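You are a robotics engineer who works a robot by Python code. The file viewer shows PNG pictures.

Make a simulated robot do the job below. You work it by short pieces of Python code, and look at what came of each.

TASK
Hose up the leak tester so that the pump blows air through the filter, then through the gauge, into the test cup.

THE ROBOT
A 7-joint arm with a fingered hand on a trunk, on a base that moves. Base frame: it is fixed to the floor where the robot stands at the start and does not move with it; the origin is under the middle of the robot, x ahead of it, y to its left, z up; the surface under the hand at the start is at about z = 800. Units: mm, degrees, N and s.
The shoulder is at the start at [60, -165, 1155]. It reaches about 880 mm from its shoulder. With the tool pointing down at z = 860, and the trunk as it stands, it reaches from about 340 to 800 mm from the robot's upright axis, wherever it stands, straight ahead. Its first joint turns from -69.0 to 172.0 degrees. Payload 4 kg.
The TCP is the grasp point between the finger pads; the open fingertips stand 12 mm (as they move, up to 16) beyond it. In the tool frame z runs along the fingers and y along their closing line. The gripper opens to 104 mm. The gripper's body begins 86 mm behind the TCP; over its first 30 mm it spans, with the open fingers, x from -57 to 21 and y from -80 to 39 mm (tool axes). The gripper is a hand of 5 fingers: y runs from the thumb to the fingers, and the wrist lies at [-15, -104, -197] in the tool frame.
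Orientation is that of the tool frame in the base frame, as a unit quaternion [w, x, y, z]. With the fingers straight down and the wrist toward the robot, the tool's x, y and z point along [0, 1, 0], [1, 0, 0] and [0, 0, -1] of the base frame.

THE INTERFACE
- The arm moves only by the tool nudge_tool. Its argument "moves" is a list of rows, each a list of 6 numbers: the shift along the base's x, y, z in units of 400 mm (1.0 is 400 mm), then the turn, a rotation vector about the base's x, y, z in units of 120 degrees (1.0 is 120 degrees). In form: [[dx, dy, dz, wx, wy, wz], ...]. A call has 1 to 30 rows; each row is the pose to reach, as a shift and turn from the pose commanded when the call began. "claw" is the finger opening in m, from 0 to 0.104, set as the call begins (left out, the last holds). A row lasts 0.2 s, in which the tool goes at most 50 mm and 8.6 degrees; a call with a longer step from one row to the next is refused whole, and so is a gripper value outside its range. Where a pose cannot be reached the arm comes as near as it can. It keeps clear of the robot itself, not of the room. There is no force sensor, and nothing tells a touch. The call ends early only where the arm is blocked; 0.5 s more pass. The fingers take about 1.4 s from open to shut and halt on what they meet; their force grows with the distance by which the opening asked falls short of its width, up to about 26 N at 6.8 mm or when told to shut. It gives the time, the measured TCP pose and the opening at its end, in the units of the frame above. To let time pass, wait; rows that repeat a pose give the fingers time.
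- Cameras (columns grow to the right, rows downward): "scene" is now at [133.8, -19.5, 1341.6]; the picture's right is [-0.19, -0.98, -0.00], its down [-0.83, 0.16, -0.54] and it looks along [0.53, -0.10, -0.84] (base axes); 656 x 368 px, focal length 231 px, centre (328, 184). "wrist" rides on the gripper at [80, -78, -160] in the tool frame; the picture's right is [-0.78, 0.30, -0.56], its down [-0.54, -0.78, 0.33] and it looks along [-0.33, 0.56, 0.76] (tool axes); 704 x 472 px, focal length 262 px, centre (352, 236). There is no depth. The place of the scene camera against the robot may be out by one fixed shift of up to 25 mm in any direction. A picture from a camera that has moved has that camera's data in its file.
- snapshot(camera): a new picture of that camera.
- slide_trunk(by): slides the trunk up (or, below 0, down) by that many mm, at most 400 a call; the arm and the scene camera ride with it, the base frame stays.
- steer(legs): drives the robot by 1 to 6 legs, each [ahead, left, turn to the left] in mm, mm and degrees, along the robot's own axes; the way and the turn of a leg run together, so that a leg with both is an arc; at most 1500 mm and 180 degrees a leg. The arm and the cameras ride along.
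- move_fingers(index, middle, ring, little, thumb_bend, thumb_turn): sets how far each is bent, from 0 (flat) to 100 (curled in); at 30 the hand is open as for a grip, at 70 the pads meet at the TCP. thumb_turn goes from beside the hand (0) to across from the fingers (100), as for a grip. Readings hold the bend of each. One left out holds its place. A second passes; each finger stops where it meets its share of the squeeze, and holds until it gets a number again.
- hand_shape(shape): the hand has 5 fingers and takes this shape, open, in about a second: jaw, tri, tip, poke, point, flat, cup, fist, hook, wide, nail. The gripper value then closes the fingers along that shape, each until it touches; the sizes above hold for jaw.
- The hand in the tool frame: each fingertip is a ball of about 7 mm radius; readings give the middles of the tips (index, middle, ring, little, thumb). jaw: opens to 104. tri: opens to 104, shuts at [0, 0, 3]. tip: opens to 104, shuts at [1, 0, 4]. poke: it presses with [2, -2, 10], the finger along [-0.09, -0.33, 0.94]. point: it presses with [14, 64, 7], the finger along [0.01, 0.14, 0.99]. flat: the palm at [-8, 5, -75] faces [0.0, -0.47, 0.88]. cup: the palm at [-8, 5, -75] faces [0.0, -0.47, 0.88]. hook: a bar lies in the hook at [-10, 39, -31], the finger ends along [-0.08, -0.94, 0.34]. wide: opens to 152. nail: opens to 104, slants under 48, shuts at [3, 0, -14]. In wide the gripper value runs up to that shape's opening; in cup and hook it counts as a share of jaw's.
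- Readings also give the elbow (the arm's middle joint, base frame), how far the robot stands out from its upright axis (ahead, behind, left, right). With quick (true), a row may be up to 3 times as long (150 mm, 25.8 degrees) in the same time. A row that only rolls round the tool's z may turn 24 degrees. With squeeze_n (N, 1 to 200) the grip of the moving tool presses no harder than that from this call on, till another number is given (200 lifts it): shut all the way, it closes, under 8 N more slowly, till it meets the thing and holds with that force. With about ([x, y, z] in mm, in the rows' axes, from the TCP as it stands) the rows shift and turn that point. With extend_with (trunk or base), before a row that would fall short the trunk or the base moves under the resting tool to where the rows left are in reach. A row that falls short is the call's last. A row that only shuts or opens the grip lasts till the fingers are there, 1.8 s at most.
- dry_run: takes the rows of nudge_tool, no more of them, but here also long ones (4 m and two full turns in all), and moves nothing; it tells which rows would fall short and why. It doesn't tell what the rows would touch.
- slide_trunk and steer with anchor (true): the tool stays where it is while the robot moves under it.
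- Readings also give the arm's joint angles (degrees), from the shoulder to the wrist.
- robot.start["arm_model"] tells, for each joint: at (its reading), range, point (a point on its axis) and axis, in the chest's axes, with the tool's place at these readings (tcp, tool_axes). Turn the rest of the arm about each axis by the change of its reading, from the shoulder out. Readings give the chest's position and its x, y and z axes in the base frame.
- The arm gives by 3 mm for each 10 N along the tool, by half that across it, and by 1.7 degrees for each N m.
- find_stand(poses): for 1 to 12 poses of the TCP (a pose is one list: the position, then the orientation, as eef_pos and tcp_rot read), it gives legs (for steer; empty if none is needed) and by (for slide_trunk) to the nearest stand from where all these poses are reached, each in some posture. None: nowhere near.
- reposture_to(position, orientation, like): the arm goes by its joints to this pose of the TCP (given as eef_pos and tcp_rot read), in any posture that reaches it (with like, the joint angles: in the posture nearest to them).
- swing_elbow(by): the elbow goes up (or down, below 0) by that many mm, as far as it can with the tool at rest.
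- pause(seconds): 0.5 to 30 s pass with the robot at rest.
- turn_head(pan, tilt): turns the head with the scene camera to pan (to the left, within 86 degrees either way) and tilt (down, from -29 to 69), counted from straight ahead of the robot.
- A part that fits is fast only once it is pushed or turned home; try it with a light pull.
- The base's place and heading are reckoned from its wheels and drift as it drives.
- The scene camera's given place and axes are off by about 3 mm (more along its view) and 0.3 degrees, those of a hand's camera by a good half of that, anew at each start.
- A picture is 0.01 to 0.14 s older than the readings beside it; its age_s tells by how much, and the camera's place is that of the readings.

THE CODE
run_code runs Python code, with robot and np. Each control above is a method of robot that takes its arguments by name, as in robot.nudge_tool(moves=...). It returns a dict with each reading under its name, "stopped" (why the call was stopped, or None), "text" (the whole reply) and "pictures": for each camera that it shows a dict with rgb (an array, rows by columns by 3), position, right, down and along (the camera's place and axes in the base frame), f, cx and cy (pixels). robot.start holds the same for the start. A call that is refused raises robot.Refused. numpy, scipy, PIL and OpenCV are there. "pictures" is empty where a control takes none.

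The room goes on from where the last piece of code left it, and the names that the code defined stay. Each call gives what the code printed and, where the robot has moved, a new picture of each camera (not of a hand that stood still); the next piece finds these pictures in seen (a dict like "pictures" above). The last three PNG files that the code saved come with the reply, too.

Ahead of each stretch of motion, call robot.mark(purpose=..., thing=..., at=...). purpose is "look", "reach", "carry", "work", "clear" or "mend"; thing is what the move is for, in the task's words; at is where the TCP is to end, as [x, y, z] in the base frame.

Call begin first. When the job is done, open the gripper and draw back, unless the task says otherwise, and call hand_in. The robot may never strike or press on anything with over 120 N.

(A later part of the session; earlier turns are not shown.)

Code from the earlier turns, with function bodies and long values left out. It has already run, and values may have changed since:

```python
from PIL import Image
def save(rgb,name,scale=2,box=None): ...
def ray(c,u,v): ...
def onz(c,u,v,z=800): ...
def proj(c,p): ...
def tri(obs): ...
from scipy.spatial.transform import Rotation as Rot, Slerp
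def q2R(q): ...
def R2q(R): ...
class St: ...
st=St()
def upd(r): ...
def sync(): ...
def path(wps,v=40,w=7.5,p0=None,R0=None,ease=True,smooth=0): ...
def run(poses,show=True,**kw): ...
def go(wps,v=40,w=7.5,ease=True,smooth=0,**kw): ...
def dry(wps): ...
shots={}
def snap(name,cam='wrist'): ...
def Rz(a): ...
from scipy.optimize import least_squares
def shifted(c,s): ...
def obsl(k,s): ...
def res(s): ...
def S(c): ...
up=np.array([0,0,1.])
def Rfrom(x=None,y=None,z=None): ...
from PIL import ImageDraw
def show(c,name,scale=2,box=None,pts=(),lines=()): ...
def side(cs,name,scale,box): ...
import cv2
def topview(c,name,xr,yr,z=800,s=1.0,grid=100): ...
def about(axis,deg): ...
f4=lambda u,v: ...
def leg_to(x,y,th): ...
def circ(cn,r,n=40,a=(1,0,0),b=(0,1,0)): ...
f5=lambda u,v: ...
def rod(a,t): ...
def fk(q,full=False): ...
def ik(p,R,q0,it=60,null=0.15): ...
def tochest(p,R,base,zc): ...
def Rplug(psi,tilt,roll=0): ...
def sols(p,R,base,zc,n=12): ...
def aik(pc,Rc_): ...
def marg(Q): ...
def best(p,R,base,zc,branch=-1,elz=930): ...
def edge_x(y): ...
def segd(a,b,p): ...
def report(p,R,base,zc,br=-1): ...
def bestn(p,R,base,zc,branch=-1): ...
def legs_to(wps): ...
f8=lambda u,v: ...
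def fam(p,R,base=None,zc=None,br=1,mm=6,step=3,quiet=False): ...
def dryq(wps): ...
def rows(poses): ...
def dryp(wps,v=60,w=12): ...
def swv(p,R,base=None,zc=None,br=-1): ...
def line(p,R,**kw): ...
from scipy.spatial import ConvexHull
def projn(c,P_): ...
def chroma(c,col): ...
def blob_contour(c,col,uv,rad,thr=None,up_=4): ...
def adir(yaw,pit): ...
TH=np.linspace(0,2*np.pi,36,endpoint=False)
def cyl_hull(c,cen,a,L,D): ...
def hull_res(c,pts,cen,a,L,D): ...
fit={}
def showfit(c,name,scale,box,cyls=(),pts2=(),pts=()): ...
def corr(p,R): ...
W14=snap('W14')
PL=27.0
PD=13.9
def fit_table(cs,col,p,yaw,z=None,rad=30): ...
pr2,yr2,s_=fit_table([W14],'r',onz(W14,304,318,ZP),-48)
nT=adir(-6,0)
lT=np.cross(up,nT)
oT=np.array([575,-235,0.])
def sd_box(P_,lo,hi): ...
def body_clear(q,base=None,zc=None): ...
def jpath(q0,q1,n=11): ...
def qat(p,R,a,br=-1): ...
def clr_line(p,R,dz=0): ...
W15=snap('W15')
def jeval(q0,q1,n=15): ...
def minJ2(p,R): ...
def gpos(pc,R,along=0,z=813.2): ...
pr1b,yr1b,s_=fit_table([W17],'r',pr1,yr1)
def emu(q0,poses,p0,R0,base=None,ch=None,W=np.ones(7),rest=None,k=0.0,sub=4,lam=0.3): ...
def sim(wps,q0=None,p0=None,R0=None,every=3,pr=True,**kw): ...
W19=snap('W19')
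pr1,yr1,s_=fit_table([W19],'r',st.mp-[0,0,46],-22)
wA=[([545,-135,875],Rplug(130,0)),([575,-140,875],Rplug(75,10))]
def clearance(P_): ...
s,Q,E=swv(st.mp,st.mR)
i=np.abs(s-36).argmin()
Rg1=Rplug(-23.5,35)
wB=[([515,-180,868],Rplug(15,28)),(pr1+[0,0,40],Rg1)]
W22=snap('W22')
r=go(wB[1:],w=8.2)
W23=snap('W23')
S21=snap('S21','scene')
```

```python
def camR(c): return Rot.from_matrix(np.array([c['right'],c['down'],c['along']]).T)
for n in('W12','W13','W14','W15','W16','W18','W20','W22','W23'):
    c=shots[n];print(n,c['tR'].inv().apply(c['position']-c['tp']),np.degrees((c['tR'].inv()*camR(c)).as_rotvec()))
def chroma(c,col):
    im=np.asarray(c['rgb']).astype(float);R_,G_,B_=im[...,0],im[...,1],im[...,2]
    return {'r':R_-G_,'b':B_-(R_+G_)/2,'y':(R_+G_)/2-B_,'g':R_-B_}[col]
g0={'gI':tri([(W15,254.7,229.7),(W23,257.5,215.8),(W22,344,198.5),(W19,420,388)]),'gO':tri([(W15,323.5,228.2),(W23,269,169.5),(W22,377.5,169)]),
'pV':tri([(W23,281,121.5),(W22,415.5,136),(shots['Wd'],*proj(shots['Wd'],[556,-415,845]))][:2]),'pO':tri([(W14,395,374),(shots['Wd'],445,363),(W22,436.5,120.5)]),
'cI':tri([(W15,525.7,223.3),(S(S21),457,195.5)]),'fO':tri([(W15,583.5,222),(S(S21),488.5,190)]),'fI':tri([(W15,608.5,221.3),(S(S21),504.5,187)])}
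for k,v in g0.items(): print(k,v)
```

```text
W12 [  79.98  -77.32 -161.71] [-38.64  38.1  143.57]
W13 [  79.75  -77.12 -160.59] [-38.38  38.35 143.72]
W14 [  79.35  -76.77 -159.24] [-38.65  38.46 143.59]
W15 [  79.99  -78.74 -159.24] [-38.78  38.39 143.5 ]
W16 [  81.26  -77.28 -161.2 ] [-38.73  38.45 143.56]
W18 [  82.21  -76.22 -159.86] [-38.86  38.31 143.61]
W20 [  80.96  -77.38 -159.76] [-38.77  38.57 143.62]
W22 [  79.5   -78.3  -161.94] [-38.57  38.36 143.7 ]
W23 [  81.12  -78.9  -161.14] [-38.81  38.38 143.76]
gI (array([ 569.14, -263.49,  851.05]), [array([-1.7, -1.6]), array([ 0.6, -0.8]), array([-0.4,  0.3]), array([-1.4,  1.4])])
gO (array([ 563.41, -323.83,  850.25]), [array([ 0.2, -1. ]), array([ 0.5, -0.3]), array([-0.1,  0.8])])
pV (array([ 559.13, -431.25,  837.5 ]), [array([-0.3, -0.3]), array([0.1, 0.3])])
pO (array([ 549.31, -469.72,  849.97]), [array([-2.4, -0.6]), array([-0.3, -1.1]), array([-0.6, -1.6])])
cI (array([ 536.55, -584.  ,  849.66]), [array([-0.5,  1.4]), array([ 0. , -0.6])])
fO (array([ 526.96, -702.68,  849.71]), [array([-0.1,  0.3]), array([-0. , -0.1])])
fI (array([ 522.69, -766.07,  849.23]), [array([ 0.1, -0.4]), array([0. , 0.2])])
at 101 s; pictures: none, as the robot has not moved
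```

```python
def ring_pts(c,p,yaw,Rr=9.5):
    n=adir(yaw,0);l=np.cross(up,n)
    uv=projn(c,p+Rr*(np.cos(TH)[:,None]*l+np.sin(TH)[:,None]*up));cen=uv.mean(0);rad=np.abs(uv-cen).max()*1.5+4
    m=chroma(c,'g');x0,y0=max(0,int(cen[0]-rad)),max(0,int(cen[1]-rad))
    sub=m[y0:int(cen[1]+rad),x0:int(cen[0]+rad)];big=cv2.resize(sub.astype('f4'),None,fx=4,fy=4,interpolation=cv2.INTER_LINEAR)
    thr=0.5*(np.percentile(big,99)*0.95+np.median(big))
    b=(big>thr).astype('uint8');b=cv2.morphologyEx(b,cv2.MORPH_CLOSE,np.ones((5,5),'uint8'))
    ct=max(cv2.findContours(b,cv2.RETR_EXTERNAL,cv2.CHAIN_APPROX_NONE)[0],key=cv2.contourArea)[:,0,:].astype(float)
    hull=cv2.convexHull(ct.astype('f4'));d=np.array([cv2.pointPolygonTest(hull,(float(a),float(b_)),True) for a,b_ in ct]);ct=ct[d<2]
    return (ct[::2]+0.5)/4+[x0,y0]
def ring_center(c,p,yaw,Rr=9.5):
    "image position of the port's centre, by shifting the model ring onto the seen one"
    pts=ring_pts(c,p,yaw,Rr);n=adir(yaw,0);l=np.cross(up,n)
    uv=projn(c,p+Rr*(np.cos(TH)[:,None]*l+np.sin(TH)[:,None]*up));h=ConvexHull(uv)
    f=least_squares(lambda x:((pts-x[:2])@h.equations[:,:2].T+h.equations[:,2]).max(1)-x[2],np.r_[pts.mean(0)-uv.mean(0),0],loss='soft_l1',f_scale=0.3)
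    return proj(c,p)+f.x[:2],f.x[2],f.fun.std()
def plug_center(c,col,p,yaw):
    dist=np.linalg.norm(np.array(p)-c['position']);pts=blob_contour(c,col,proj(c,p),30*262/dist)
    h,_=cyl_hull(c,np.array(p),adir(yaw,0),PL,PD)
    f=least_squares(lambda x:((pts-x[:2])@h.equations[:,:2].T+h.equations[:,2]).max(1)-x[2],[0,0,0],loss='soft_l1',f_scale=0.3)
    return proj(c,p)+f.x[:2],f.x[2],f.fun.std()
ports={k:v[0].copy() for k,v in g0.items()};ports['pV']=np.array([555,-409,850.])
OB=[]
def addport(n,k):
    uv,b,s_=ring_center(shots[n],ports[k],-6);OB.append((n,k,uv));print(n,k,uv,round(b,2),round(s_,2))
for n,ks in {'W15':['gI','gO','cI','fO','fI'],'W22':['gI','gO','pV','pO'],'W23':['gI','gO','pV'],'W19':['gI'],'W14':['pO'],'Wd':['gI'],'W13':['gI']}.items():
    for k in ks: addport(n,k)
feat=dict(ports)
for k in('y1','y2'):
    feat[k]=fit[k][:3].copy()
    for n in('W12','W13','Wa','Wc','W16','W17','We','W18','W19','W20','W21'):
        uv,b,s_=plug_center(shots[n],'y',feat[k],fit[k][3]);OB.append((n,k,uv))
feat['r2']=pr2.copy()
for n in('W14','W22','W23'):
    uv,b,s_=plug_center(shots[n],'r',pr2,yr2);OB.append((n,'r2',uv));print(n,uv,b,s_)
for k in('r1','b1','b2'):
    feat[k+'o']=fit[k][:3].copy()
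    for n in('W12','W13'):
        uv,b,s_=plug_center(shots[n],k[0],fit[k][:3],fit[k][3]);OB.append((n,k+'o',uv))
feat['r1m']=pr1b.copy()
for n in('W15','W16'):
    uv,b,s_=plug_center(shots[n],'r',pr1b,yr1b);OB.append((n,'r1m',uv))
```

```text
W15 gI [255.01 229.88] -0.72 0.2
W15 gO [323.81 228.27] -0.55 0.17
W15 cI [525.56 223.43] -0.1 0.23
W15 fO [584.07 221.73] 0.37 0.26
W15 fI [608.63 221.25] 0.53 0.23
W22 gI [344.12 198.74] -0.39 0.21
W22 gO [377.28 169.64] -0.19 0.23
W22 pV [415.23 136.39] -0.01 0.22
W22 pO [445.87 118.83] 2.63 1.92
W23 gI [257.9  216.38] -0.34 0.22
W23 gO [268.91 170.57] -0.07 0.24
W23 pV [265.81 129.86] 0.17 0.8
W19 gI [419.81 388.44] -0.93 0.12
W14 pO [394.75 374.13] -0.46 0.15
Wd gI [476.47 192.12] -0.27 0.21
W13 gI [460.79 404.74] 0.13 0.26
W14 [304.23 318.19] -0.011054831985266723 0.41226572336843537
W22 [472.46 173.32] -0.4167713161416532 0.2461123249689259
W23 [349.72 128.43] -0.405591454322313 0.22122169397127012
at 101 s; pictures: none, as the robot has not moved
```

```python
wn=sorted({o[0] for o in OB})
CP0=np.mean([shots[n]['tR'].inv().apply(shots[n]['position']-shots[n]['tp']) for n in wn],0)
CR0=Rot.concatenate([shots[n]['tR'].inv()*camR(shots[n]) for n in wn]).mean()
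print(CP0)
def mkcam(c,pos,R):
    d=dict(c);M=R.as_matrix();d['position']=pos;d['right'],d['down'],d['along']=M[:,0],M[:,1],M[:,2];return d
def campose(c,ex,wgt):
    "wgt 0: camera's own data, 1: from the TCP reading"
    Ra=camR(c);Rb=c['tR']*CR0;pa=c['position'];pb=c['tp']+c['tR'].apply(CP0)
    R=Ra*Rot.from_rotvec(wgt*(Ra.inv()*Rb).as_rotvec());p=pa*(1-wgt)+pb*wgt
    return mkcam(c,p+R.apply(ex[:3]),R*Rot.from_rotvec(np.radians(ex[3:6])))
def ba(wgt,prior=True):
    ks=[k for k in feat if sum(o[1]==k for o in OB)>1]
    def res(x):
        cs={n:campose(shots[n],x,wgt) for n in {o[0] for o in OB}}
        r=[proj(cs[n],x[6+3*ks.index(k):9+3*ks.index(k)])-uv for n,k,uv in OB if k in ks]
        return np.r_[np.concatenate(r)/0.5,x[:3]/2.0,x[3:6]/0.2]
    f=least_squares(res,np.r_[np.zeros(6),np.concatenate([feat[k] for k in ks])],loss='soft_l1')
    return f,ks
for wgt in(0,0.5,1):
    f,ks=ba(wgt);print(wgt,'rms px',f.fun[:-6].std()*0.5,'ex',f.x[:6])
    print({k:np.round(f.x[6+3*i:9+3*i],1).tolist() for i,k in enumerate(ks)})
```

```text
[  80.32  -77.48 -160.63]
0 rms px 1.060228051453098 ex [-1.43 -0.51 -1.37 -0.04  0.1   0.29]
{'gI': [570.1, -263.9, 849.7], 'gO': [563.9, -322.9, 850.8], 'pV': [17853677.7, -82028274.9, -50999194.8], 'pO': [540.3, -473.4, 860.8], 'y1': [778.4, 18.2, 808.6], 'y2': [734.7, 19.0, 808.6], 'r2': [467.0, -454.9, 808.7], 'r1o': [657.4, -105.6, 808.9], 'b1o': [746.7, -66.1, 809.3], 'b2o': [720.0, -102.8, 808.7], 'r1m': [679.7, -115.6, 805.7]}
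0.5 rms px 1.0895727355991238 ex [-1.13 -0.4  -1.1  -0.06  0.03  0.18]
{'gI': [570.4, -264.2, 849.6], 'gO': [564.6, -323.4, 850.1], 'pV': [12652343.9, -57480351.6, -35709226.4], 'pO': [541.3, -473.4, 860.1], 'y1': [777.8, 18.2, 808.4], 'y2': [734.1, 18.8, 808.4], 'r2': [467.5, -455.2, 808.3], 'r1o': [657.2, -105.5, 809.5], 'b1o': [746.3, -66.0, 809.5], 'b2o': [719.7, -102.7, 809.2], 'r1m': [679.2, -115.6, 806.4]}
1 rms px 1.213453374222269 ex [-0.96 -0.27 -1.01 -0.06 -0.03  0.06]
{'gI': [570.6, -264.3, 849.6], 'gO': [565.1, -323.8, 849.7], 'pV': [3896263.8, -17535950.5, -10884861.8], 'pO': [542.3, -473.4, 859.4], 'y1': [777.3, 18.4, 808.1], 'y2': [733.6, 19.0, 808.1], 'r2': [468.0, -455.5, 807.9], 'r1o': [656.9, -105.5, 810.0], 'b1o': [745.9, -65.9, 809.8], 'b2o': [719.3, -102.5, 809.6], 'r1m': [678.9, -115.5, 806.8]}
at 101 s; pictures: none, as the robot has not moved
```

```python
OB=[o for o in OB if (o[0],o[1]) not in(('W22','pO'),('W23','pV'))]
for wgt in(0,0.25,0.5,1):
    f,ks=ba(wgt);print(wgt,'rms px',f.fun[:-6].std()*0.5,'ex',f.x[:6])
    print({k:np.round(f.x[6+3*i:9+3*i],1).tolist() for i,k in enumerate(ks)})
f,ks=ba(0.25);rr=f.fun[:-6].reshape(-1,2)*0.5
for o,e_ in zip([o for o in OB if o[1] in ks],rr): print(o[0],o[1],np.round(o[2]),e_)
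```

```text
0 rms px 0.5132537759918855 ex [-1.03 -0.73 -1.22 -0.12  0.06  0.36]
{'gI': [570.1, -264.1, 849.6], 'gO': [563.7, -323.2, 850.4], 'y1': [778.9, 17.9, 808.4], 'y2': [735.1, 18.7, 808.4], 'r2': [467.0, -454.7, 808.3], 'r1o': [657.4, -105.7, 809.0], 'b1o': [746.7, -66.4, 809.3], 'b2o': [720.0, -103.1, 808.7], 'r1m': [679.8, -115.8, 805.8]}
0.25 rms px 0.5159180445600218 ex [-0.95 -0.67 -1.01 -0.13  0.02  0.31]
{'gI': [570.2, -264.3, 849.5], 'gO': [564.1, -323.4, 850.1], 'y1': [778.6, 17.8, 808.2], 'y2': [734.8, 18.6, 808.2], 'r2': [467.3, -454.9, 808.1], 'r1o': [657.3, -105.7, 809.2], 'b1o': [746.5, -66.4, 809.3], 'b2o': [719.8, -103.0, 808.9], 'r1m': [679.5, -115.9, 806.1]}
0.5 rms px 0.5805924499639226 ex [-0.83 -0.61 -0.9  -0.14 -0.01  0.27]
{'gI': [570.3, -264.4, 849.5], 'gO': [564.4, -323.7, 849.8], 'y1': [778.4, 17.8, 808.0], 'y2': [734.5, 18.5, 808.1], 'r2': [467.5, -455.0, 807.9], 'r1o': [657.2, -105.7, 809.5], 'b1o': [746.3, -66.4, 809.4], 'b2o': [719.7, -103.0, 809.1], 'r1m': [679.4, -115.9, 806.3]}
1 rms px 0.8301523187073024 ex [-0.67 -0.45 -0.74 -0.15 -0.06  0.13]
{'gI': [570.5, -264.5, 849.4], 'gO': [564.9, -324.0, 849.3], 'y1': [777.8, 18.0, 807.7], 'y2': [734.0, 18.7, 807.7], 'r2': [468.0, -455.4, 807.5], 'r1o': [656.8, -105.7, 809.9], 'b1o': [745.9, -66.3, 809.6], 'b2o': [719.3, -102.9, 809.4], 'r1m': [679.0, -115.8, 806.7]}
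W15 gI [255. 230.] [ 0.15 -0.73]
W15 gO [324. 228.] [ 0.08 -0.83]
W22 gI [344. 199.] [-0.24  0.51]
W22 gO [377. 170.] [-0.15  0.34]
W23 gI [258. 216.] [0.56 0.1 ]
W23 gO [269. 171.] [ 0.53 -0.07]
W19 gI [420. 388.] [0.02 0.49]
Wd gI [476. 192.] [ 0.58 -0.37]
W13 gI [461. 405.] [-0.33 -0.01]
W12 y1 [274. 126.] [-0.    0.14]
W13 y1 [265. 106.] [-0.56  0.49]
Wa y1 [281.  66.] [0.74 0.14]
Wc y1 [283.  67.] [-0.4  -0.26]
W16 y1 [151. 108.] [1.19 0.02]
W17 y1 [148. 134.] [ 1.5  -0.33]
We y1 [141. 113.] [-1.3   0.14]
W18 y1 [488. 176.] [0.27 0.46]
W19 y1 [466. 187.] [0.04 0.19]
W20 y1 [206.  99.] [-0.57 -0.  ]
W21 y1 [207. 100.] [-0.51 -0.15]
W12 y2 [252. 138.] [0.12 0.19]
W13 y2 [245. 129.] [-0.43  0.64]
Wa y2 [259.  90.] [0.97 0.12]
Wc y2 [261.  91.] [-0.41 -0.31]
W16 y2 [141. 146.] [ 1.46 -0.03]
W17 y2 [131. 192.] [ 1.84 -0.84]
We y2 [123. 175.] [-1.3   0.27]
W18 y2 [471. 166.] [0.16 0.48]
W19 y2 [450. 179.] [-0.1 -0.2]
W20 y2 [191. 125.] [-0.53  0.01]
W21 y2 [192. 126.] [-0.37 -0.07]
W14 r2 [304. 318.] [-0.2  -0.14]
W22 r2 [472. 173.] [-0.42  0.02]
W23 r2 [350. 128.] [-0.06 -0.39]
W12 r1o [256. 225.] [ 0.   -0.06]
W13 r1o [326. 256.] [0.02 0.03]
W12 b1o [287. 179.] [-0.02 -0.1 ]
W13 b1o [321. 172.] [0.04 0.05]
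W12 b2o [286. 205.] [-0.01 -0.16]
W13 b2o [341. 207.] [0.06 0.08]
W15 r1m [ 71. 169.] [-0.1   0.45]
W16 r1m [290. 228.] [ 0.24 -0.46]
at 101 s; pictures: none, as the robot has not moved
```

```python
errs={'W13':([0.4,0.16,1.9],[-0.41,-0.07,0.25]),'Wd':([0.2,-0.2,-0.3],[0.12,-0.11,0.18]),'W14':([0.4,-0.2,0.4],[0,-0.11,0.12]),'W15':([0.7,-0.5,1.4],[-0.04,0.1,-0.25]),
'W16':([0.3,-0.5,0],[0,0,0.09]),'W17':([1.27,0.86,0.8],[-0.19,-0.12,0.25]),'We':([1.71,-2.26,0],[-0.35,-0.08,-0.01]),'W18':([0.9,-0.5,1.7],[0.27,0.18,0.1]),'W19':([1.2,-1.3,0.8],[0.25,0.07,0.1]),
'W20':([0.1,-1.4,0.5],[-0.18,0.02,0.07]),'W22':([1.1,-1.4,0.3],[-0.34,0.3,-0.04]),'W23':([1.24,-2.19,-0.6],[-0.2,0.21,-0.29]),'Wc':([1,0.86,1.3],[-0.17,-0.16,0])}
for n,(a,b) in errs.items():
    c=shots[n];c['cp']=c['tp']-np.array(a);c['cR']=Rot.from_rotvec(-np.radians(b))*c['tR']
shots['W21']['cp'],shots['W21']['cR']=shots['W20']['cp'],shots['W20']['cR']
E_=np.array([v[0] for v in errs.values()]);print('mean err',E_.mean(0),'sd',E_.std(0));OFF=E_.mean(0)
_snap=snap
def snap(name,cam='wrist'):
    c=_snap(name,cam);c['cp']=st.p.copy();c['cR']=st.R;c['q']=st.r['joint angles'];return c
def campose(c,ex,wg):
    "wg: weights of (TCP reading, command); the rest is the camera's own data"
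    Ra=camR(c);pa=c['position'];wt_,wc=wg
    Rb=c['tR']*CR0;pb=c['tp']+c['tR'].apply(CP0)
    if 'cp' in c: Rc_=c['cR']*CR0;pc=c['cp']+OFF+c['cR'].apply(CP0)
    else: Rc_,pc=Ra,pa
    R=Ra*Rot.from_rotvec(wt_*(Ra.inv()*Rb).as_rotvec()+wc*(Ra.inv()*Rc_).as_rotvec());p=pa+wt_*(pb-pa)+wc*(pc-pa)
    return mkcam(c,p+R.apply(ex[:3]),R*Rot.from_rotvec(np.radians(ex[3:6])))
for wg in((0,0),(0,1),(0,0.5),(0.2,0.4),(0,0.75),(0.3,0.7)):
    f,ks=ba(wg);print(wg,'rms px',round(f.fun[:-6].std()*0.5,3),'ex',f.x[:6],{k:np.round(f.x[6+3*i:9+3*i],1).tolist() for i,k in enumerate(ks[:5])})
```

```text
mean err [ 0.81 -0.66  0.63] sd [0.48 0.97 0.74]
(0, 0) rms px 0.513 ex [-1.03 -0.73 -1.22 -0.12  0.06  0.36] {'gI': [570.1, -264.1, 849.6], 'gO': [563.7, -323.2, 850.4], 'y1': [778.9, 17.9, 808.4], 'y2': [735.1, 18.7, 808.4], 'r2': [467.0, -454.7, 808.3]}
(0, 1) rms px 0.623 ex [-0.73 -0.94 -2.01 -0.05  0.06 -0.01] {'gI': [570.7, -264.1, 850.3], 'gO': [565.2, -324.0, 850.1], 'y1': [777.7, 18.4, 809.2], 'y2': [734.1, 19.1, 809.1], 'r2': [468.4, -455.4, 808.3]}
(0, 0.5) rms px 0.456 ex [-0.9  -0.77 -1.33 -0.08  0.05  0.16] {'gI': [570.5, -264.2, 849.8], 'gO': [564.6, -323.6, 850.1], 'y1': [778.2, 18.1, 808.7], 'y2': [734.5, 18.9, 808.7], 'r2': [467.7, -455.0, 808.2]}
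(0.2, 0.4) rms px 0.431 ex [-0.87 -0.77 -1.32 -0.1   0.04  0.16] {'gI': [570.4, -264.2, 849.8], 'gO': [564.6, -323.7, 850.0], 'y1': [778.2, 18.0, 808.6], 'y2': [734.4, 18.8, 808.5], 'r2': [467.7, -455.1, 808.1]}
(0, 0.75) rms px 0.519 ex [-0.8  -0.82 -1.56 -0.07  0.05  0.07] {'gI': [570.6, -264.1, 850.0], 'gO': [564.9, -323.8, 850.0], 'y1': [777.9, 18.3, 808.9], 'y2': [734.2, 19.0, 808.8], 'r2': [468.1, -455.2, 808.2]}
(0.3, 0.7) rms px 0.492 ex [-0.69 -0.67 -1.45 -0.07  0.01  0.01] {'gI': [570.6, -264.2, 849.9], 'gO': [565.2, -324.0, 849.7], 'y1': [777.7, 18.4, 808.5], 'y2': [734.0, 19.0, 808.4], 'r2': [468.4, -455.4, 807.9]}
at 101 s; pictures: none, as the robot has not moved
```

```python
WG=(0.2,0.4)
f,ks=ba(WG);EX=f.x[:6].copy()
for i,k in enumerate(ks):
    feat[k]=f.x[6+3*i:9+3*i].copy()
    if k in ports: ports[k]=feat[k].copy()
def C(n): return campose(shots[n],EX,WG)
ZP=808.3
for n in('W20','W21'): print(fit_table([C(n)],'r',pr1,yr1))
pr1,yr1,_=fit_table([C('W20'),C('W21')],'r',pr1,yr1)
def plugcyl(p,a): return [(p,a,PL,PD),(p+a*(13.5+15),a,30,6.3)]
showfit(C('W23'),'w.png',9,(285,255,405,345),plugcyl(pr1,adir(yr1,0)))
showfit(C('W22'),'w2.png',9,(300,255,420,345),plugcyl(pr1,adir(yr1,0)));
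```

```text
(array([ 496.86, -183.68,  808.3 ]), np.float64(-60.45653698914988), np.float64(3.8683231195298857))
(array([ 496.38, -183.89,  808.3 ]), np.float64(-57.95010066764571), np.float64(3.693371960998211))
at 101 s; pictures: w.png, w2.png
```

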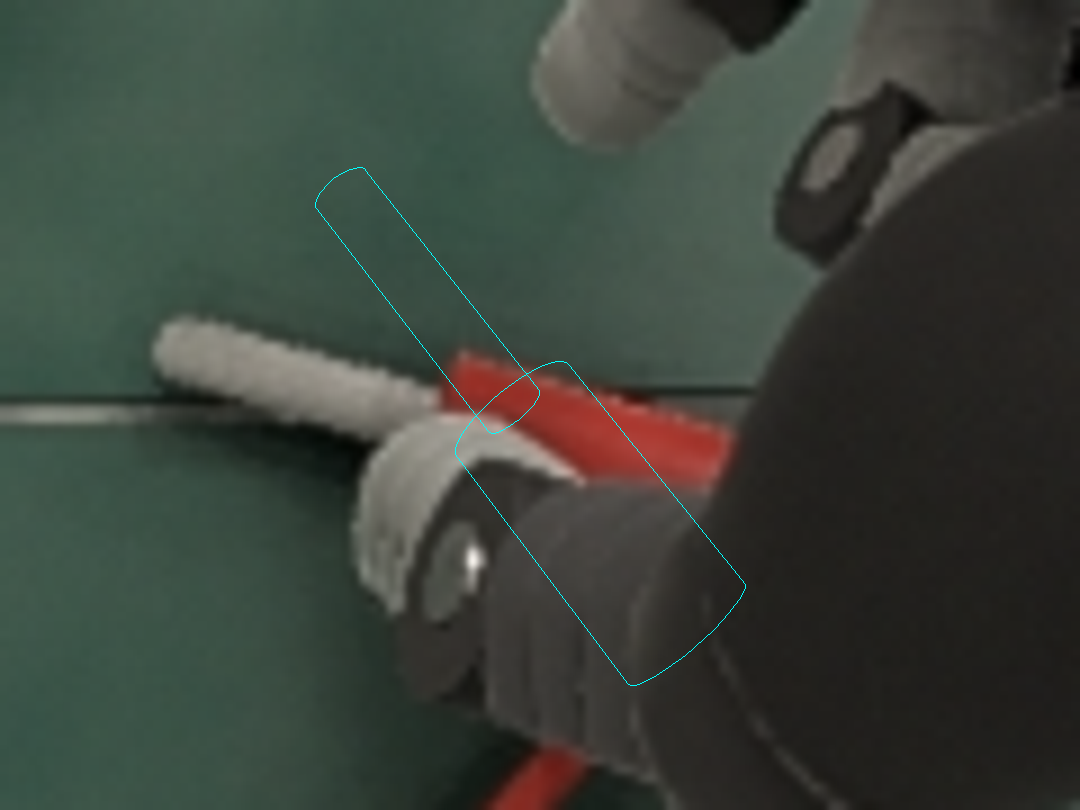

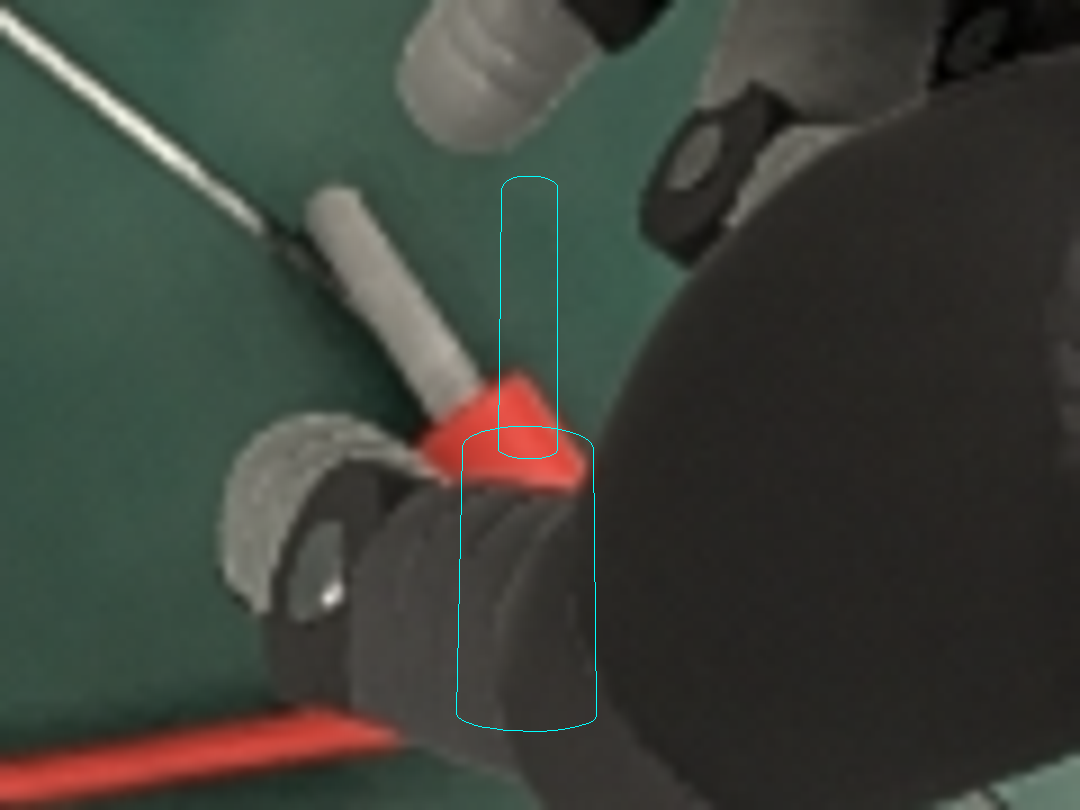

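```python
PINL=30.0;PIND=6.3
def sil(c,p,a,parts='all'):
    "silhouette sample points (uv), outward normals and part ids of a plug with body centre p and axis a"
    o=c['position'];out=[]
    def side_pts(s0,s1,r,n,pid):
        for s in np.linspace(s0,s1,n):
            q=p+a*s;v=q-o;vp=v-a*(v@a);d=np.linalg.norm(vp);vp/=d;b=np.cross(a,vp)
            for sg in(1,-1):
                nn=sg*b*np.sqrt(1-(r/d)**2)-vp*r/d;out.append((q+r*nn,nn,pid))
    side_pts(13.5+4,13.5+PINL-PIND/2-0.5,PIND/2,12,0)
    q=p+a*(13.5+PINL-PIND/2);v=q-o;v/=np.linalg.norm(v);b=np.cross(a,v);b/=np.linalg.norm(b);t=np.cross(v,b);t*=np.sign(t@a)
    for an in np.radians(np.linspace(-60,60,7)):
        nn=t*np.cos(an)+b*np.sin(an);out.append((q+PIND/2*nn,nn,1))
    side_pts(-11.5,11.5,PD/2,9,2)
    v=p+a*13.5-o;vp=v-a*(v@a);vp/=np.linalg.norm(vp);b=np.cross(a,vp);sg=-1 if v@a>0 else 1
    for an in np.radians([-70,-55,55,70]):
        out.append((p+a*13.5+PD/2*(sg*vp*np.cos(an)+b*np.sin(an)),a,3))
    P_=np.array([x[0] for x in out]);N=np.array([x[1] for x in out]);uv=projn(c,P_);n2_=projn(c,P_+0.1*N)-uv
    return uv,n2_/np.linalg.norm(n2_,axis=1)[:,None],np.array([x[2] for x in out])
def edges(c,uv,nn,rng=2.5):
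    im=np.asarray(c['rgb']).astype('f4');ts=np.arange(-rng-1,rng+1.01,0.25);tn=np.c_[-nn[:,1],nn[:,0]]
    prof=0
    for w_ in(-0.6,0,0.6):
        Q=uv[:,None]+ts[None,:,None]*nn[:,None]+w_*tn[:,None]-0.5
        prof=prof+cv2.remap(im,Q[...,0].astype('f4'),Q[...,1].astype('f4'),cv2.INTER_LINEAR)/3
    gr=np.linalg.norm(prof[:,6:]-prof[:,:-6],axis=2);tt=ts[3:-3]
    k=(gr*np.exp(-0.5*(tt/(1.2*rng))**2)).argmax(1);off=[];mag=[]
    for i,j in enumerate(k):
        w_=np.clip(gr[i]-0.6*gr[i,j],0,None)*(abs(tt-tt[j])<1.3);off.append((w_@tt)/max(w_.sum(),1e-6));mag.append(gr[i,j])
    return uv+np.array(off)[:,None]*nn,np.array(mag)
THUMB_OPEN=np.array([[323,318],[325,306],[333,299],[343,301],[350,307],[363,307],[372,288],[395,268],[440,255],[440,360],[350,360],[330,335]],'f4')
def fit_plug(cs,x0,model,parts=(0,1,2,3),masks=(),prior=None,its=(3,2,1.5,1.5),minmag=18):
    "model(x,c) -> centre, axis"
    x=np.array(x0,float)
    for rng_ in its:
        data=[]
        for c in cs:
            uv,nn,pid=sil(c,*model(x,c));e_,mag=edges(c,uv,nn,rng_)
            ok=np.isin(pid,parts)&(mag>minmag)
            for m in masks: ok&=np.array([cv2.pointPolygonTest(m,(float(u),float(v)),True)<-1 for u,v in uv])
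            data.append((c,e_,nn,ok))
        def res(x):
            r=[(((sil(c,*model(x,c))[0]-e_)*nn).sum(1))[ok]/0.3 for c,e_,nn,ok in data]
            return np.concatenate(r+([prior(x)] if prior else []))
        f=least_squares(res,x,loss='soft_l1');x=f.x
    return x,np.sqrt(np.mean(f.fun**2))*0.3,data
def showp(c,name,scale,box,p,a,data=None,pts=(),rings=()):
    im=Image.fromarray(np.asarray(c['rgb']).astype('uint8')).crop(box);im=im.resize((int(im.width*scale),int(im.height*scale)),Image.BICUBIC);d=ImageDraw.Draw(im)
    T=lambda uv:tuple((np.array(uv)-box[:2])*scale)
    if p is not None:
      for q in sil(c,p,a)[0]:
        u,v=T(q);d.ellipse([u-1.5,v-1.5,u+1.5,v+1.5],fill=(0,255,255))
    if data is not None:
        for q in data[1][data[3]]:
            u,v=T(q);d.ellipse([u-1,v-1,u+1,v+1],fill=(255,255,0))
    for q in pts:
        u,v=T(proj(c,q));d.ellipse([u-3,v-3,u+3,v+3],outline=(255,0,255))
    for q,yw in rings:
        l=np.cross(up,adir(yw,0))
        for Rr in(9.0,3.5):
            v=[T(x) for x in projn(c,q+Rr*(np.cos(TH)[:,None]*l+np.sin(TH)[:,None]*up))];d.line(v+v[:1],fill=(255,0,255))
    if name: im.save(name)
    return im
def hcat(ims,name):
    o=Image.new('RGB',(sum(i.width for i in ims),max(i.height for i in ims)));x=0
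    for i in ims:o.paste(i,(x,0));x+=i.width
    o.save(name)
tip0=tri([(C('W23'),302.5,293.5),(C('W22'),336,276.5),(C('W21'),378.5,354)]);print(tip0)
p0_=tip0[0]-adir(-24,0)*43;p0_[2]=ZP
mt=lambda x,c:(x[:3],adir(x[3],x[4]))
cs=[C('W21'),C('W22'),C('W23')]
x,rms,data=fit_plug(cs,[*p0_,-24,0],mt,masks=[THUMB_OPEN]);print(x,rms)
hcat([showp(c,None,7,b,*mt(x,c),d) for c,b,d in zip(cs,[(330,345,400,440),(315,255,385,350),(295,255,375,350)],data)],'w.png')
```

```text
(array([ 539.32, -210.51,  799.08]), [array([-0.1, -0.5]), array([-0.2,  0.2]), array([-0.2,  0.2])])
[ 498.11 -190.5   805.85  -22.8     0.55] 0.3405481458095487
at 101 s; pictures: w.png
```

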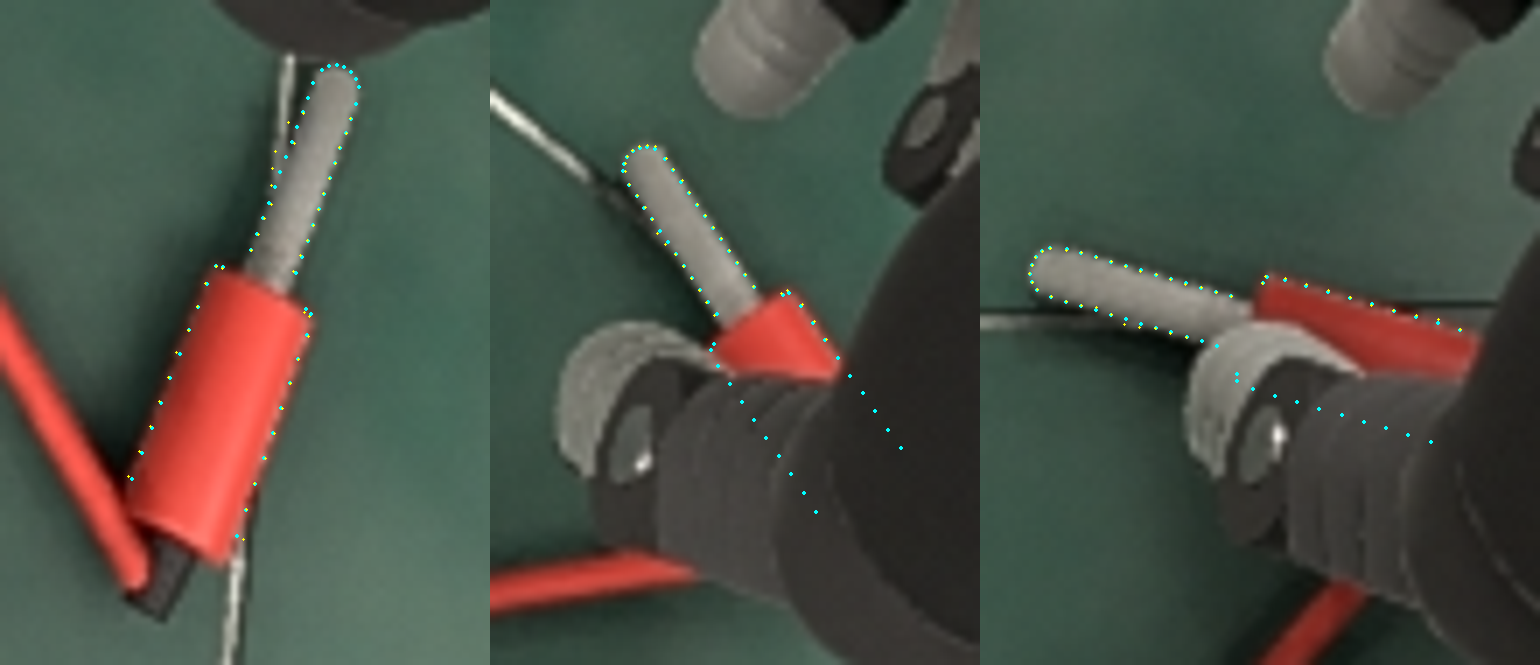

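```python
ZP=807.8
mz=lambda x,c:(np.r_[x[:2],ZP],adir(x[2],0))
x,rms,data=fit_plug(cs[1:],[498,-190,-23],mz,masks=[THUMB_OPEN]);print(x,rms)
pr1,yr1=np.r_[x[:2],ZP],x[2]
a=adir(yr1,0);l=np.cross(up,a)
for uv,z in[((350,428),807),((338,406),805),((322,378),803),((300,345),803)]:
    q=onz(C('W21'),*uv,z)-pr1;print('hose along',q@a,'left',q@l)
```

```text
[ 498.02 -189.72  -23.04] 0.22542942638448543
hose along -19.988518354547143 left 1.9441213572546752
hose along -10.782938644577195 left 18.125457554163077
hose along 1.177076552681819 left 40.641597449490384
hose along 14.254271486601812 left 71.70784814933397
at 101 s; pictures: none, as the robot has not moved
```

```python
def grip_pos(pc,R,along=0,zc_=808.3):
    "commanded TCP that puts the fingertip balls beside the plug's middle"
    a_=R.apply([1,0,0]);a_[2]=0;a_/=np.linalg.norm(a_)
    p=np.array(pc,float)+along*a_-OFF;p[2]=zc_
    return p-R.apply([0.3,-1.2,3.5])
Rg1=Rplug(yr1,35)
g=grip_pos(pr1,Rg1,0)
print(g)
r=run([(g+5*a+[0,0,20],Rg1),(g+4*a+[0,0,5],Rg1),(g+[0,0,0.3],Rg1),(g,Rg1)])
print(r['fingertips'])
Wf=snap('Wf')
save(Wf['rgb'],'w.png',8,(280,240,410,350))
```

```text
[ 494.66 -189.29  810.99]
t 102.1 pos [ 495.7 -190.1  811.7] err [ 1.04 -0.81  0.71] rot err [-0.04  0.21 -0.09] gap 28.7 stopped None q [-7.6, -0.2, 9.1, 112.8, -50.0, -104.5, 131.3] elbow [124.8, -151.9, 899.4]
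[[0.5, 19.2, 4.2], [-8.6, -3.8, -47.2], [-25.4, -7.4, -56.0], [-35.7, -7.8, -61.7], [1.5, -20.6, 3.0]]
at 102 s; pictures: scene, wrist, w.png
```

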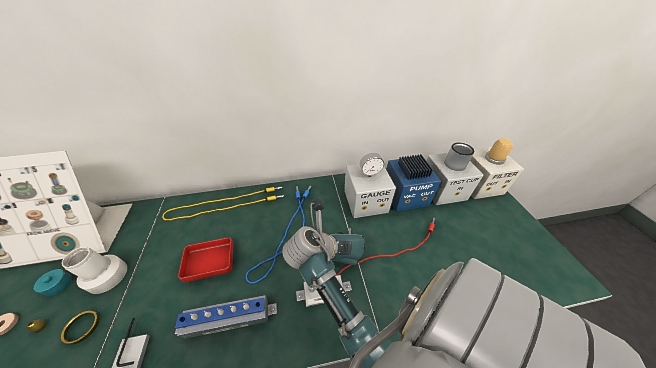

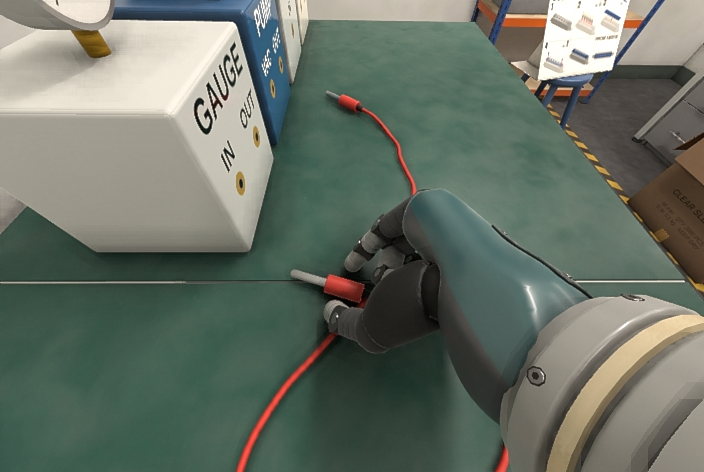

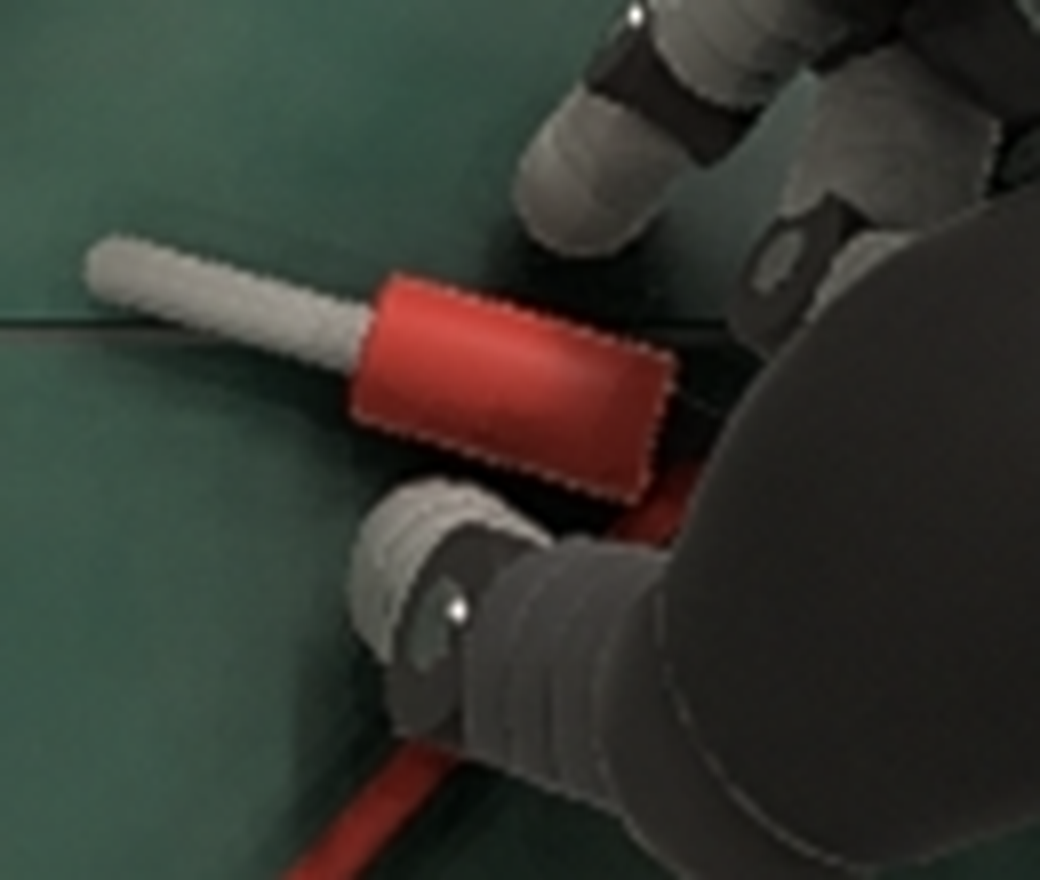

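```python
x,rms,data=fit_plug([C('Wf')],[*pr1[:2],yr1],mz,masks=[THUMB_OPEN]);print('before',x,rms)
r=run([(st.p,st.R)],claw=0.0,squeeze_n=200)
print(r['fingertips'][0],r['fingertips'][4])
Wg=snap('Wg')
THUMB_SHUT=np.array([[326,305],[328,296],[336,289],[346,289],[357,296],[366,296],[374,283],[395,265],[440,255],[440,360],[350,360],[332,322]],'f4')
INDEX_SHUT=np.array([[336,272],[345,258],[370,250],[372,265],[357,284],[346,281]],'f4')
x,rms,data=fit_plug([C('Wg')],x,mz,masks=[THUMB_SHUT,INDEX_SHUT]);print('after',x,rms)
showp(C('Wg'),'w.png',10,(280,245,390,330),*mz(x,0),data[0]);
```

```text
before [ 498.46 -189.54  -23.55] 0.2805180163986012
t 103.2 pos [ 495.3 -190.2  812.1] err [ 0.64 -0.91  1.11] rot err [-0.06  0.32  0.01] gap 15.9 stopped None q [-7.6, -0.2, 9.1, 112.8, -50.1, -104.6, 131.3] elbow [124.8, -151.9, 899.4]
[2.0, 10.7, 3.1] [1.4, -10.6, 2.3]
after [ 497.92 -191.15  -23.67] 0.20880500737252192
at 103 s; pictures: scene, wrist, w.png
```

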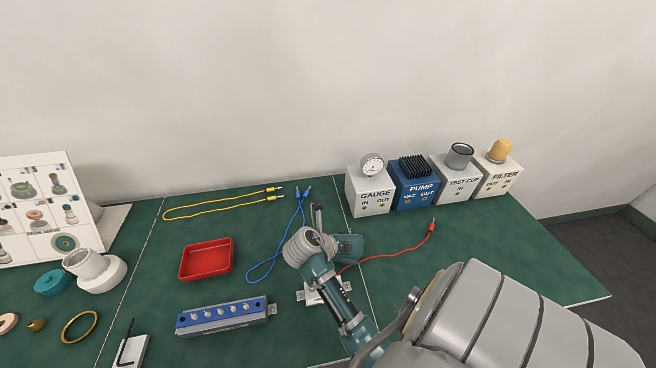

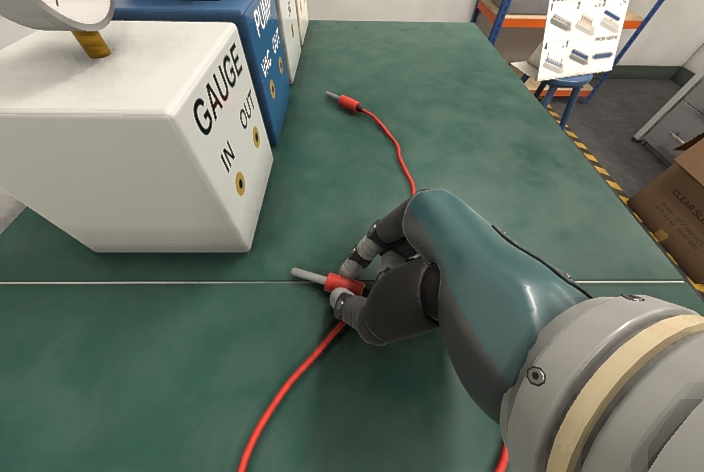

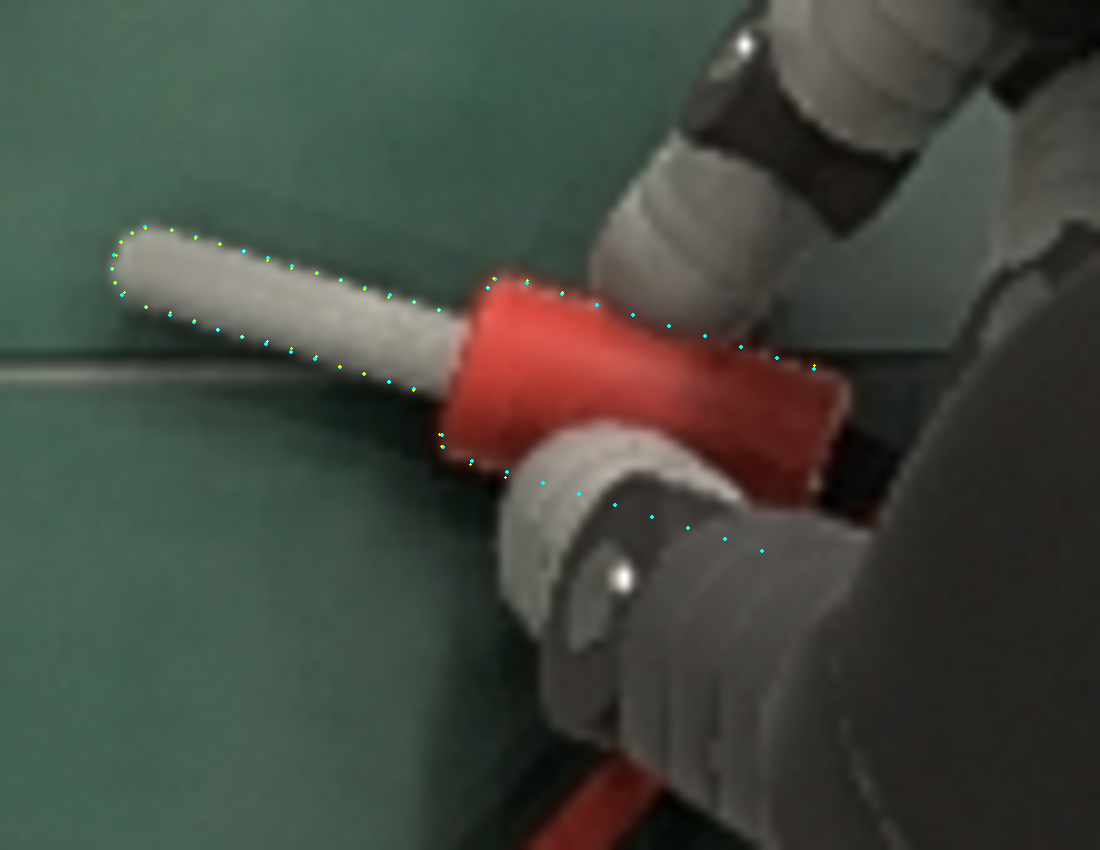

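```python
CPt=CP0+CR0.apply(EX[:3]);CRt=CR0*Rot.from_rotvec(np.radians(EX[3:6]))
def toolcam(c): return mkcam(c,CPt,CRt)
def tool_of(c):
    "tool pose that goes with a (corrected) camera"
    R=camR(c)*CRt.inv();return c['position']-R.apply(CPt),R
tp_,tR_=tool_of(C('Wg'))
pc,a_=mz(x,0);hp=tR_.inv().apply(pc-tp_);ha=tR_.inv().apply(a_);print('in hand (bench assumption)',hp,ha,np.degrees(np.arctan2(ha[2],ha[0])))
def hdir(b,yw): 
    b,yw=np.radians(b),np.radians(yw);return np.array([np.cos(b)*np.cos(yw),np.sin(yw),np.sin(b)*np.cos(yw)])
mh=lambda x,c:(x[:3],hdir(x[3],x[4]))
def hand_fit(n,x0,sig,mu=None):
    mu=np.array(x0 if mu is None else mu,float)
    return fit_plug([toolcam(shots[n])],x0,mh,masks=[THUMB_SHUT,INDEX_SHUT],prior=lambda x:(x-mu)/np.array(sig))
h0=np.r_[hp,np.degrees(np.arctan2(ha[2],ha[0])),np.degrees(np.arcsin(ha[1]))]
print(h0)
xs,rms,_=hand_fit('Wg',h0,[50,50,50,50,50]);print('free',xs,rms)
for n in('Wf','Wg'):
    for k in('gI','gO'):
        uv,b,s_=ring_center(C(n),ports[k],-5.6);OB.append((n,k,uv));print(n,k,uv-proj(C(n),ports[k]),round(b,2),round(s_,2))
```

```text
in hand (bench assumption) [-0.44  0.25  5.14] [0.82 0.01 0.57] 34.90460674595327
[-0.44  0.25  5.14 34.9   0.64]
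free [ 0.29 -0.44  3.66 36.74  1.39] 0.175346594860761
Wf gI [-0.46 -0.18] -0.55 0.17
Wf gO [-0.5   0.02] -0.24 0.19
Wg gI [-0.59 -0.12] -0.49 0.17
Wg gO [-0.51  0.3 ] -0.21 0.19
at 103 s; pictures: none, as the robot has not moved
```

```python
_sil=sil
def sil(c,p,a,parts='all'):
    uv,nn,pid=_sil(c,p,a);o=c['position']
    v=p-a*13.5-o;vp=v-a*(v@a);vp/=np.linalg.norm(vp);b=np.cross(a,vp)
    P_=np.array([p-a*13.5+PD/2*(-vp*np.cos(an)+b*np.sin(an)) for an in np.radians([-65,-50,-35,-20,0,20,35,50,65])])
    u2=projn(c,P_);n2_=projn(c,P_-0.1*a)-u2
    return np.r_[uv,u2],np.r_[nn,n2_/np.linalg.norm(n2_,axis=1)[:,None]],np.r_[pid,[4]*len(P_)]
fit_plug.__defaults__=((0,1,2,3,4),)+fit_plug.__defaults__[1:]
tp_,tR_=tool_of(C('Wf'))
xb,_,_=fit_plug([C('Wf')],[498.46,-189.54,-23.55],mz,masks=[THUMB_OPEN]);pc,a_=mz(xb,0)
hb=np.r_[tR_.inv().apply(pc-tp_),34.9,0.5];print('Wf bench',hb)
xf,rms,_=fit_plug([toolcam(shots['Wf'])],hb,mh,masks=[THUMB_OPEN],prior=lambda x:(x-hb)/np.array([50,50,50,.3,50]));print('Wf free',xf,rms)
xs,rms,_=hand_fit('Wg',h0,[50,50,50,.3,50]);print('Wg free',xs,rms)
def port_pose(k,h,gap,yaw,roll=0,pit=0):
    "commanded TCP pose that puts the pin's tip 'gap' mm before port k, the plug along its axis"
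    a_w=adir(yaw,pit);R=Rplug(yaw,h[3],roll)
    a_now=R.apply(hdir(h[3],h[4]));R=Rot.align_vectors([a_w],[a_now])[0]*R
    tip=h[:3]+hdir(h[3],h[4])*(13.5+PINL)
    return ports[k]-a_w*gap-R.apply(tip)-OFF,R
hcur=h0.copy();hcur[:3]=(h0[:3]+xs[:3])/2
pI,RI=port_pose('gI',hcur,10,-5.6,5);print(pI)
w=[(st.p+[0,0,25],st.R),(pI+[-8,15,0],RI),(pI,RI)]
sim(w)
robot.mark(purpose="carry",thing="red hose plug to gauge IN",at=list(map(float,pI)))
r=go(w,v=28,smooth=0.6)
print(r['fingertips'][0],r['fingertips'][4])
Wh=snap('Wh');S22=snap('S22','scene')
xs2,rms,data=hand_fit('Wh',xs,[50,50,50,.3,50]);print('Wh free',xs2,rms)
tp_,tR_=tool_of(C('Wh'))
showp(C('Wh'),'w.png',10,(255,235,385,330),tp_+tR_.apply(xs2[:3]),tR_.apply(hdir(*xs2[3:])),rings=[(ports['gI'],-5.6)]);
```

```text
Wf bench [-1.21 -1.32  4.32 34.9   0.5 ]
Wf free [ 0.57 -3.12  0.39 35.09  0.58] 0.31447387765012214
Wg free [ 0.56 -1.55  0.87 34.98  0.77] 0.35993450487256345
[ 514.55 -259.04  851.52]
5 rows; end [-19  10  23 125 -25 -92 116] min margin 9 joint 6 row 1 arm clear 51 body 15 [1, 2] min|J6| 92 maxJ2 10
t 105.6 pos [ 514.9 -260.5  852.4] err [ 0.35 -1.46  0.88] rot err [0.04 0.19 0.05] gap 0.1 stopped None q [-19.4, 12.7, 20.8, 125.5, -24.0, -93.5, 118.6] elbow [108.9, -254.9, 926.0]
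[2.3, 4.6, 3.9] [-4.3, -1.7, 2.0]
Wh free [-5.57  2.17  3.42 34.98  1.79] 0.6454341829564029
at 106 s; pictures: scene, wrist, w.png
```

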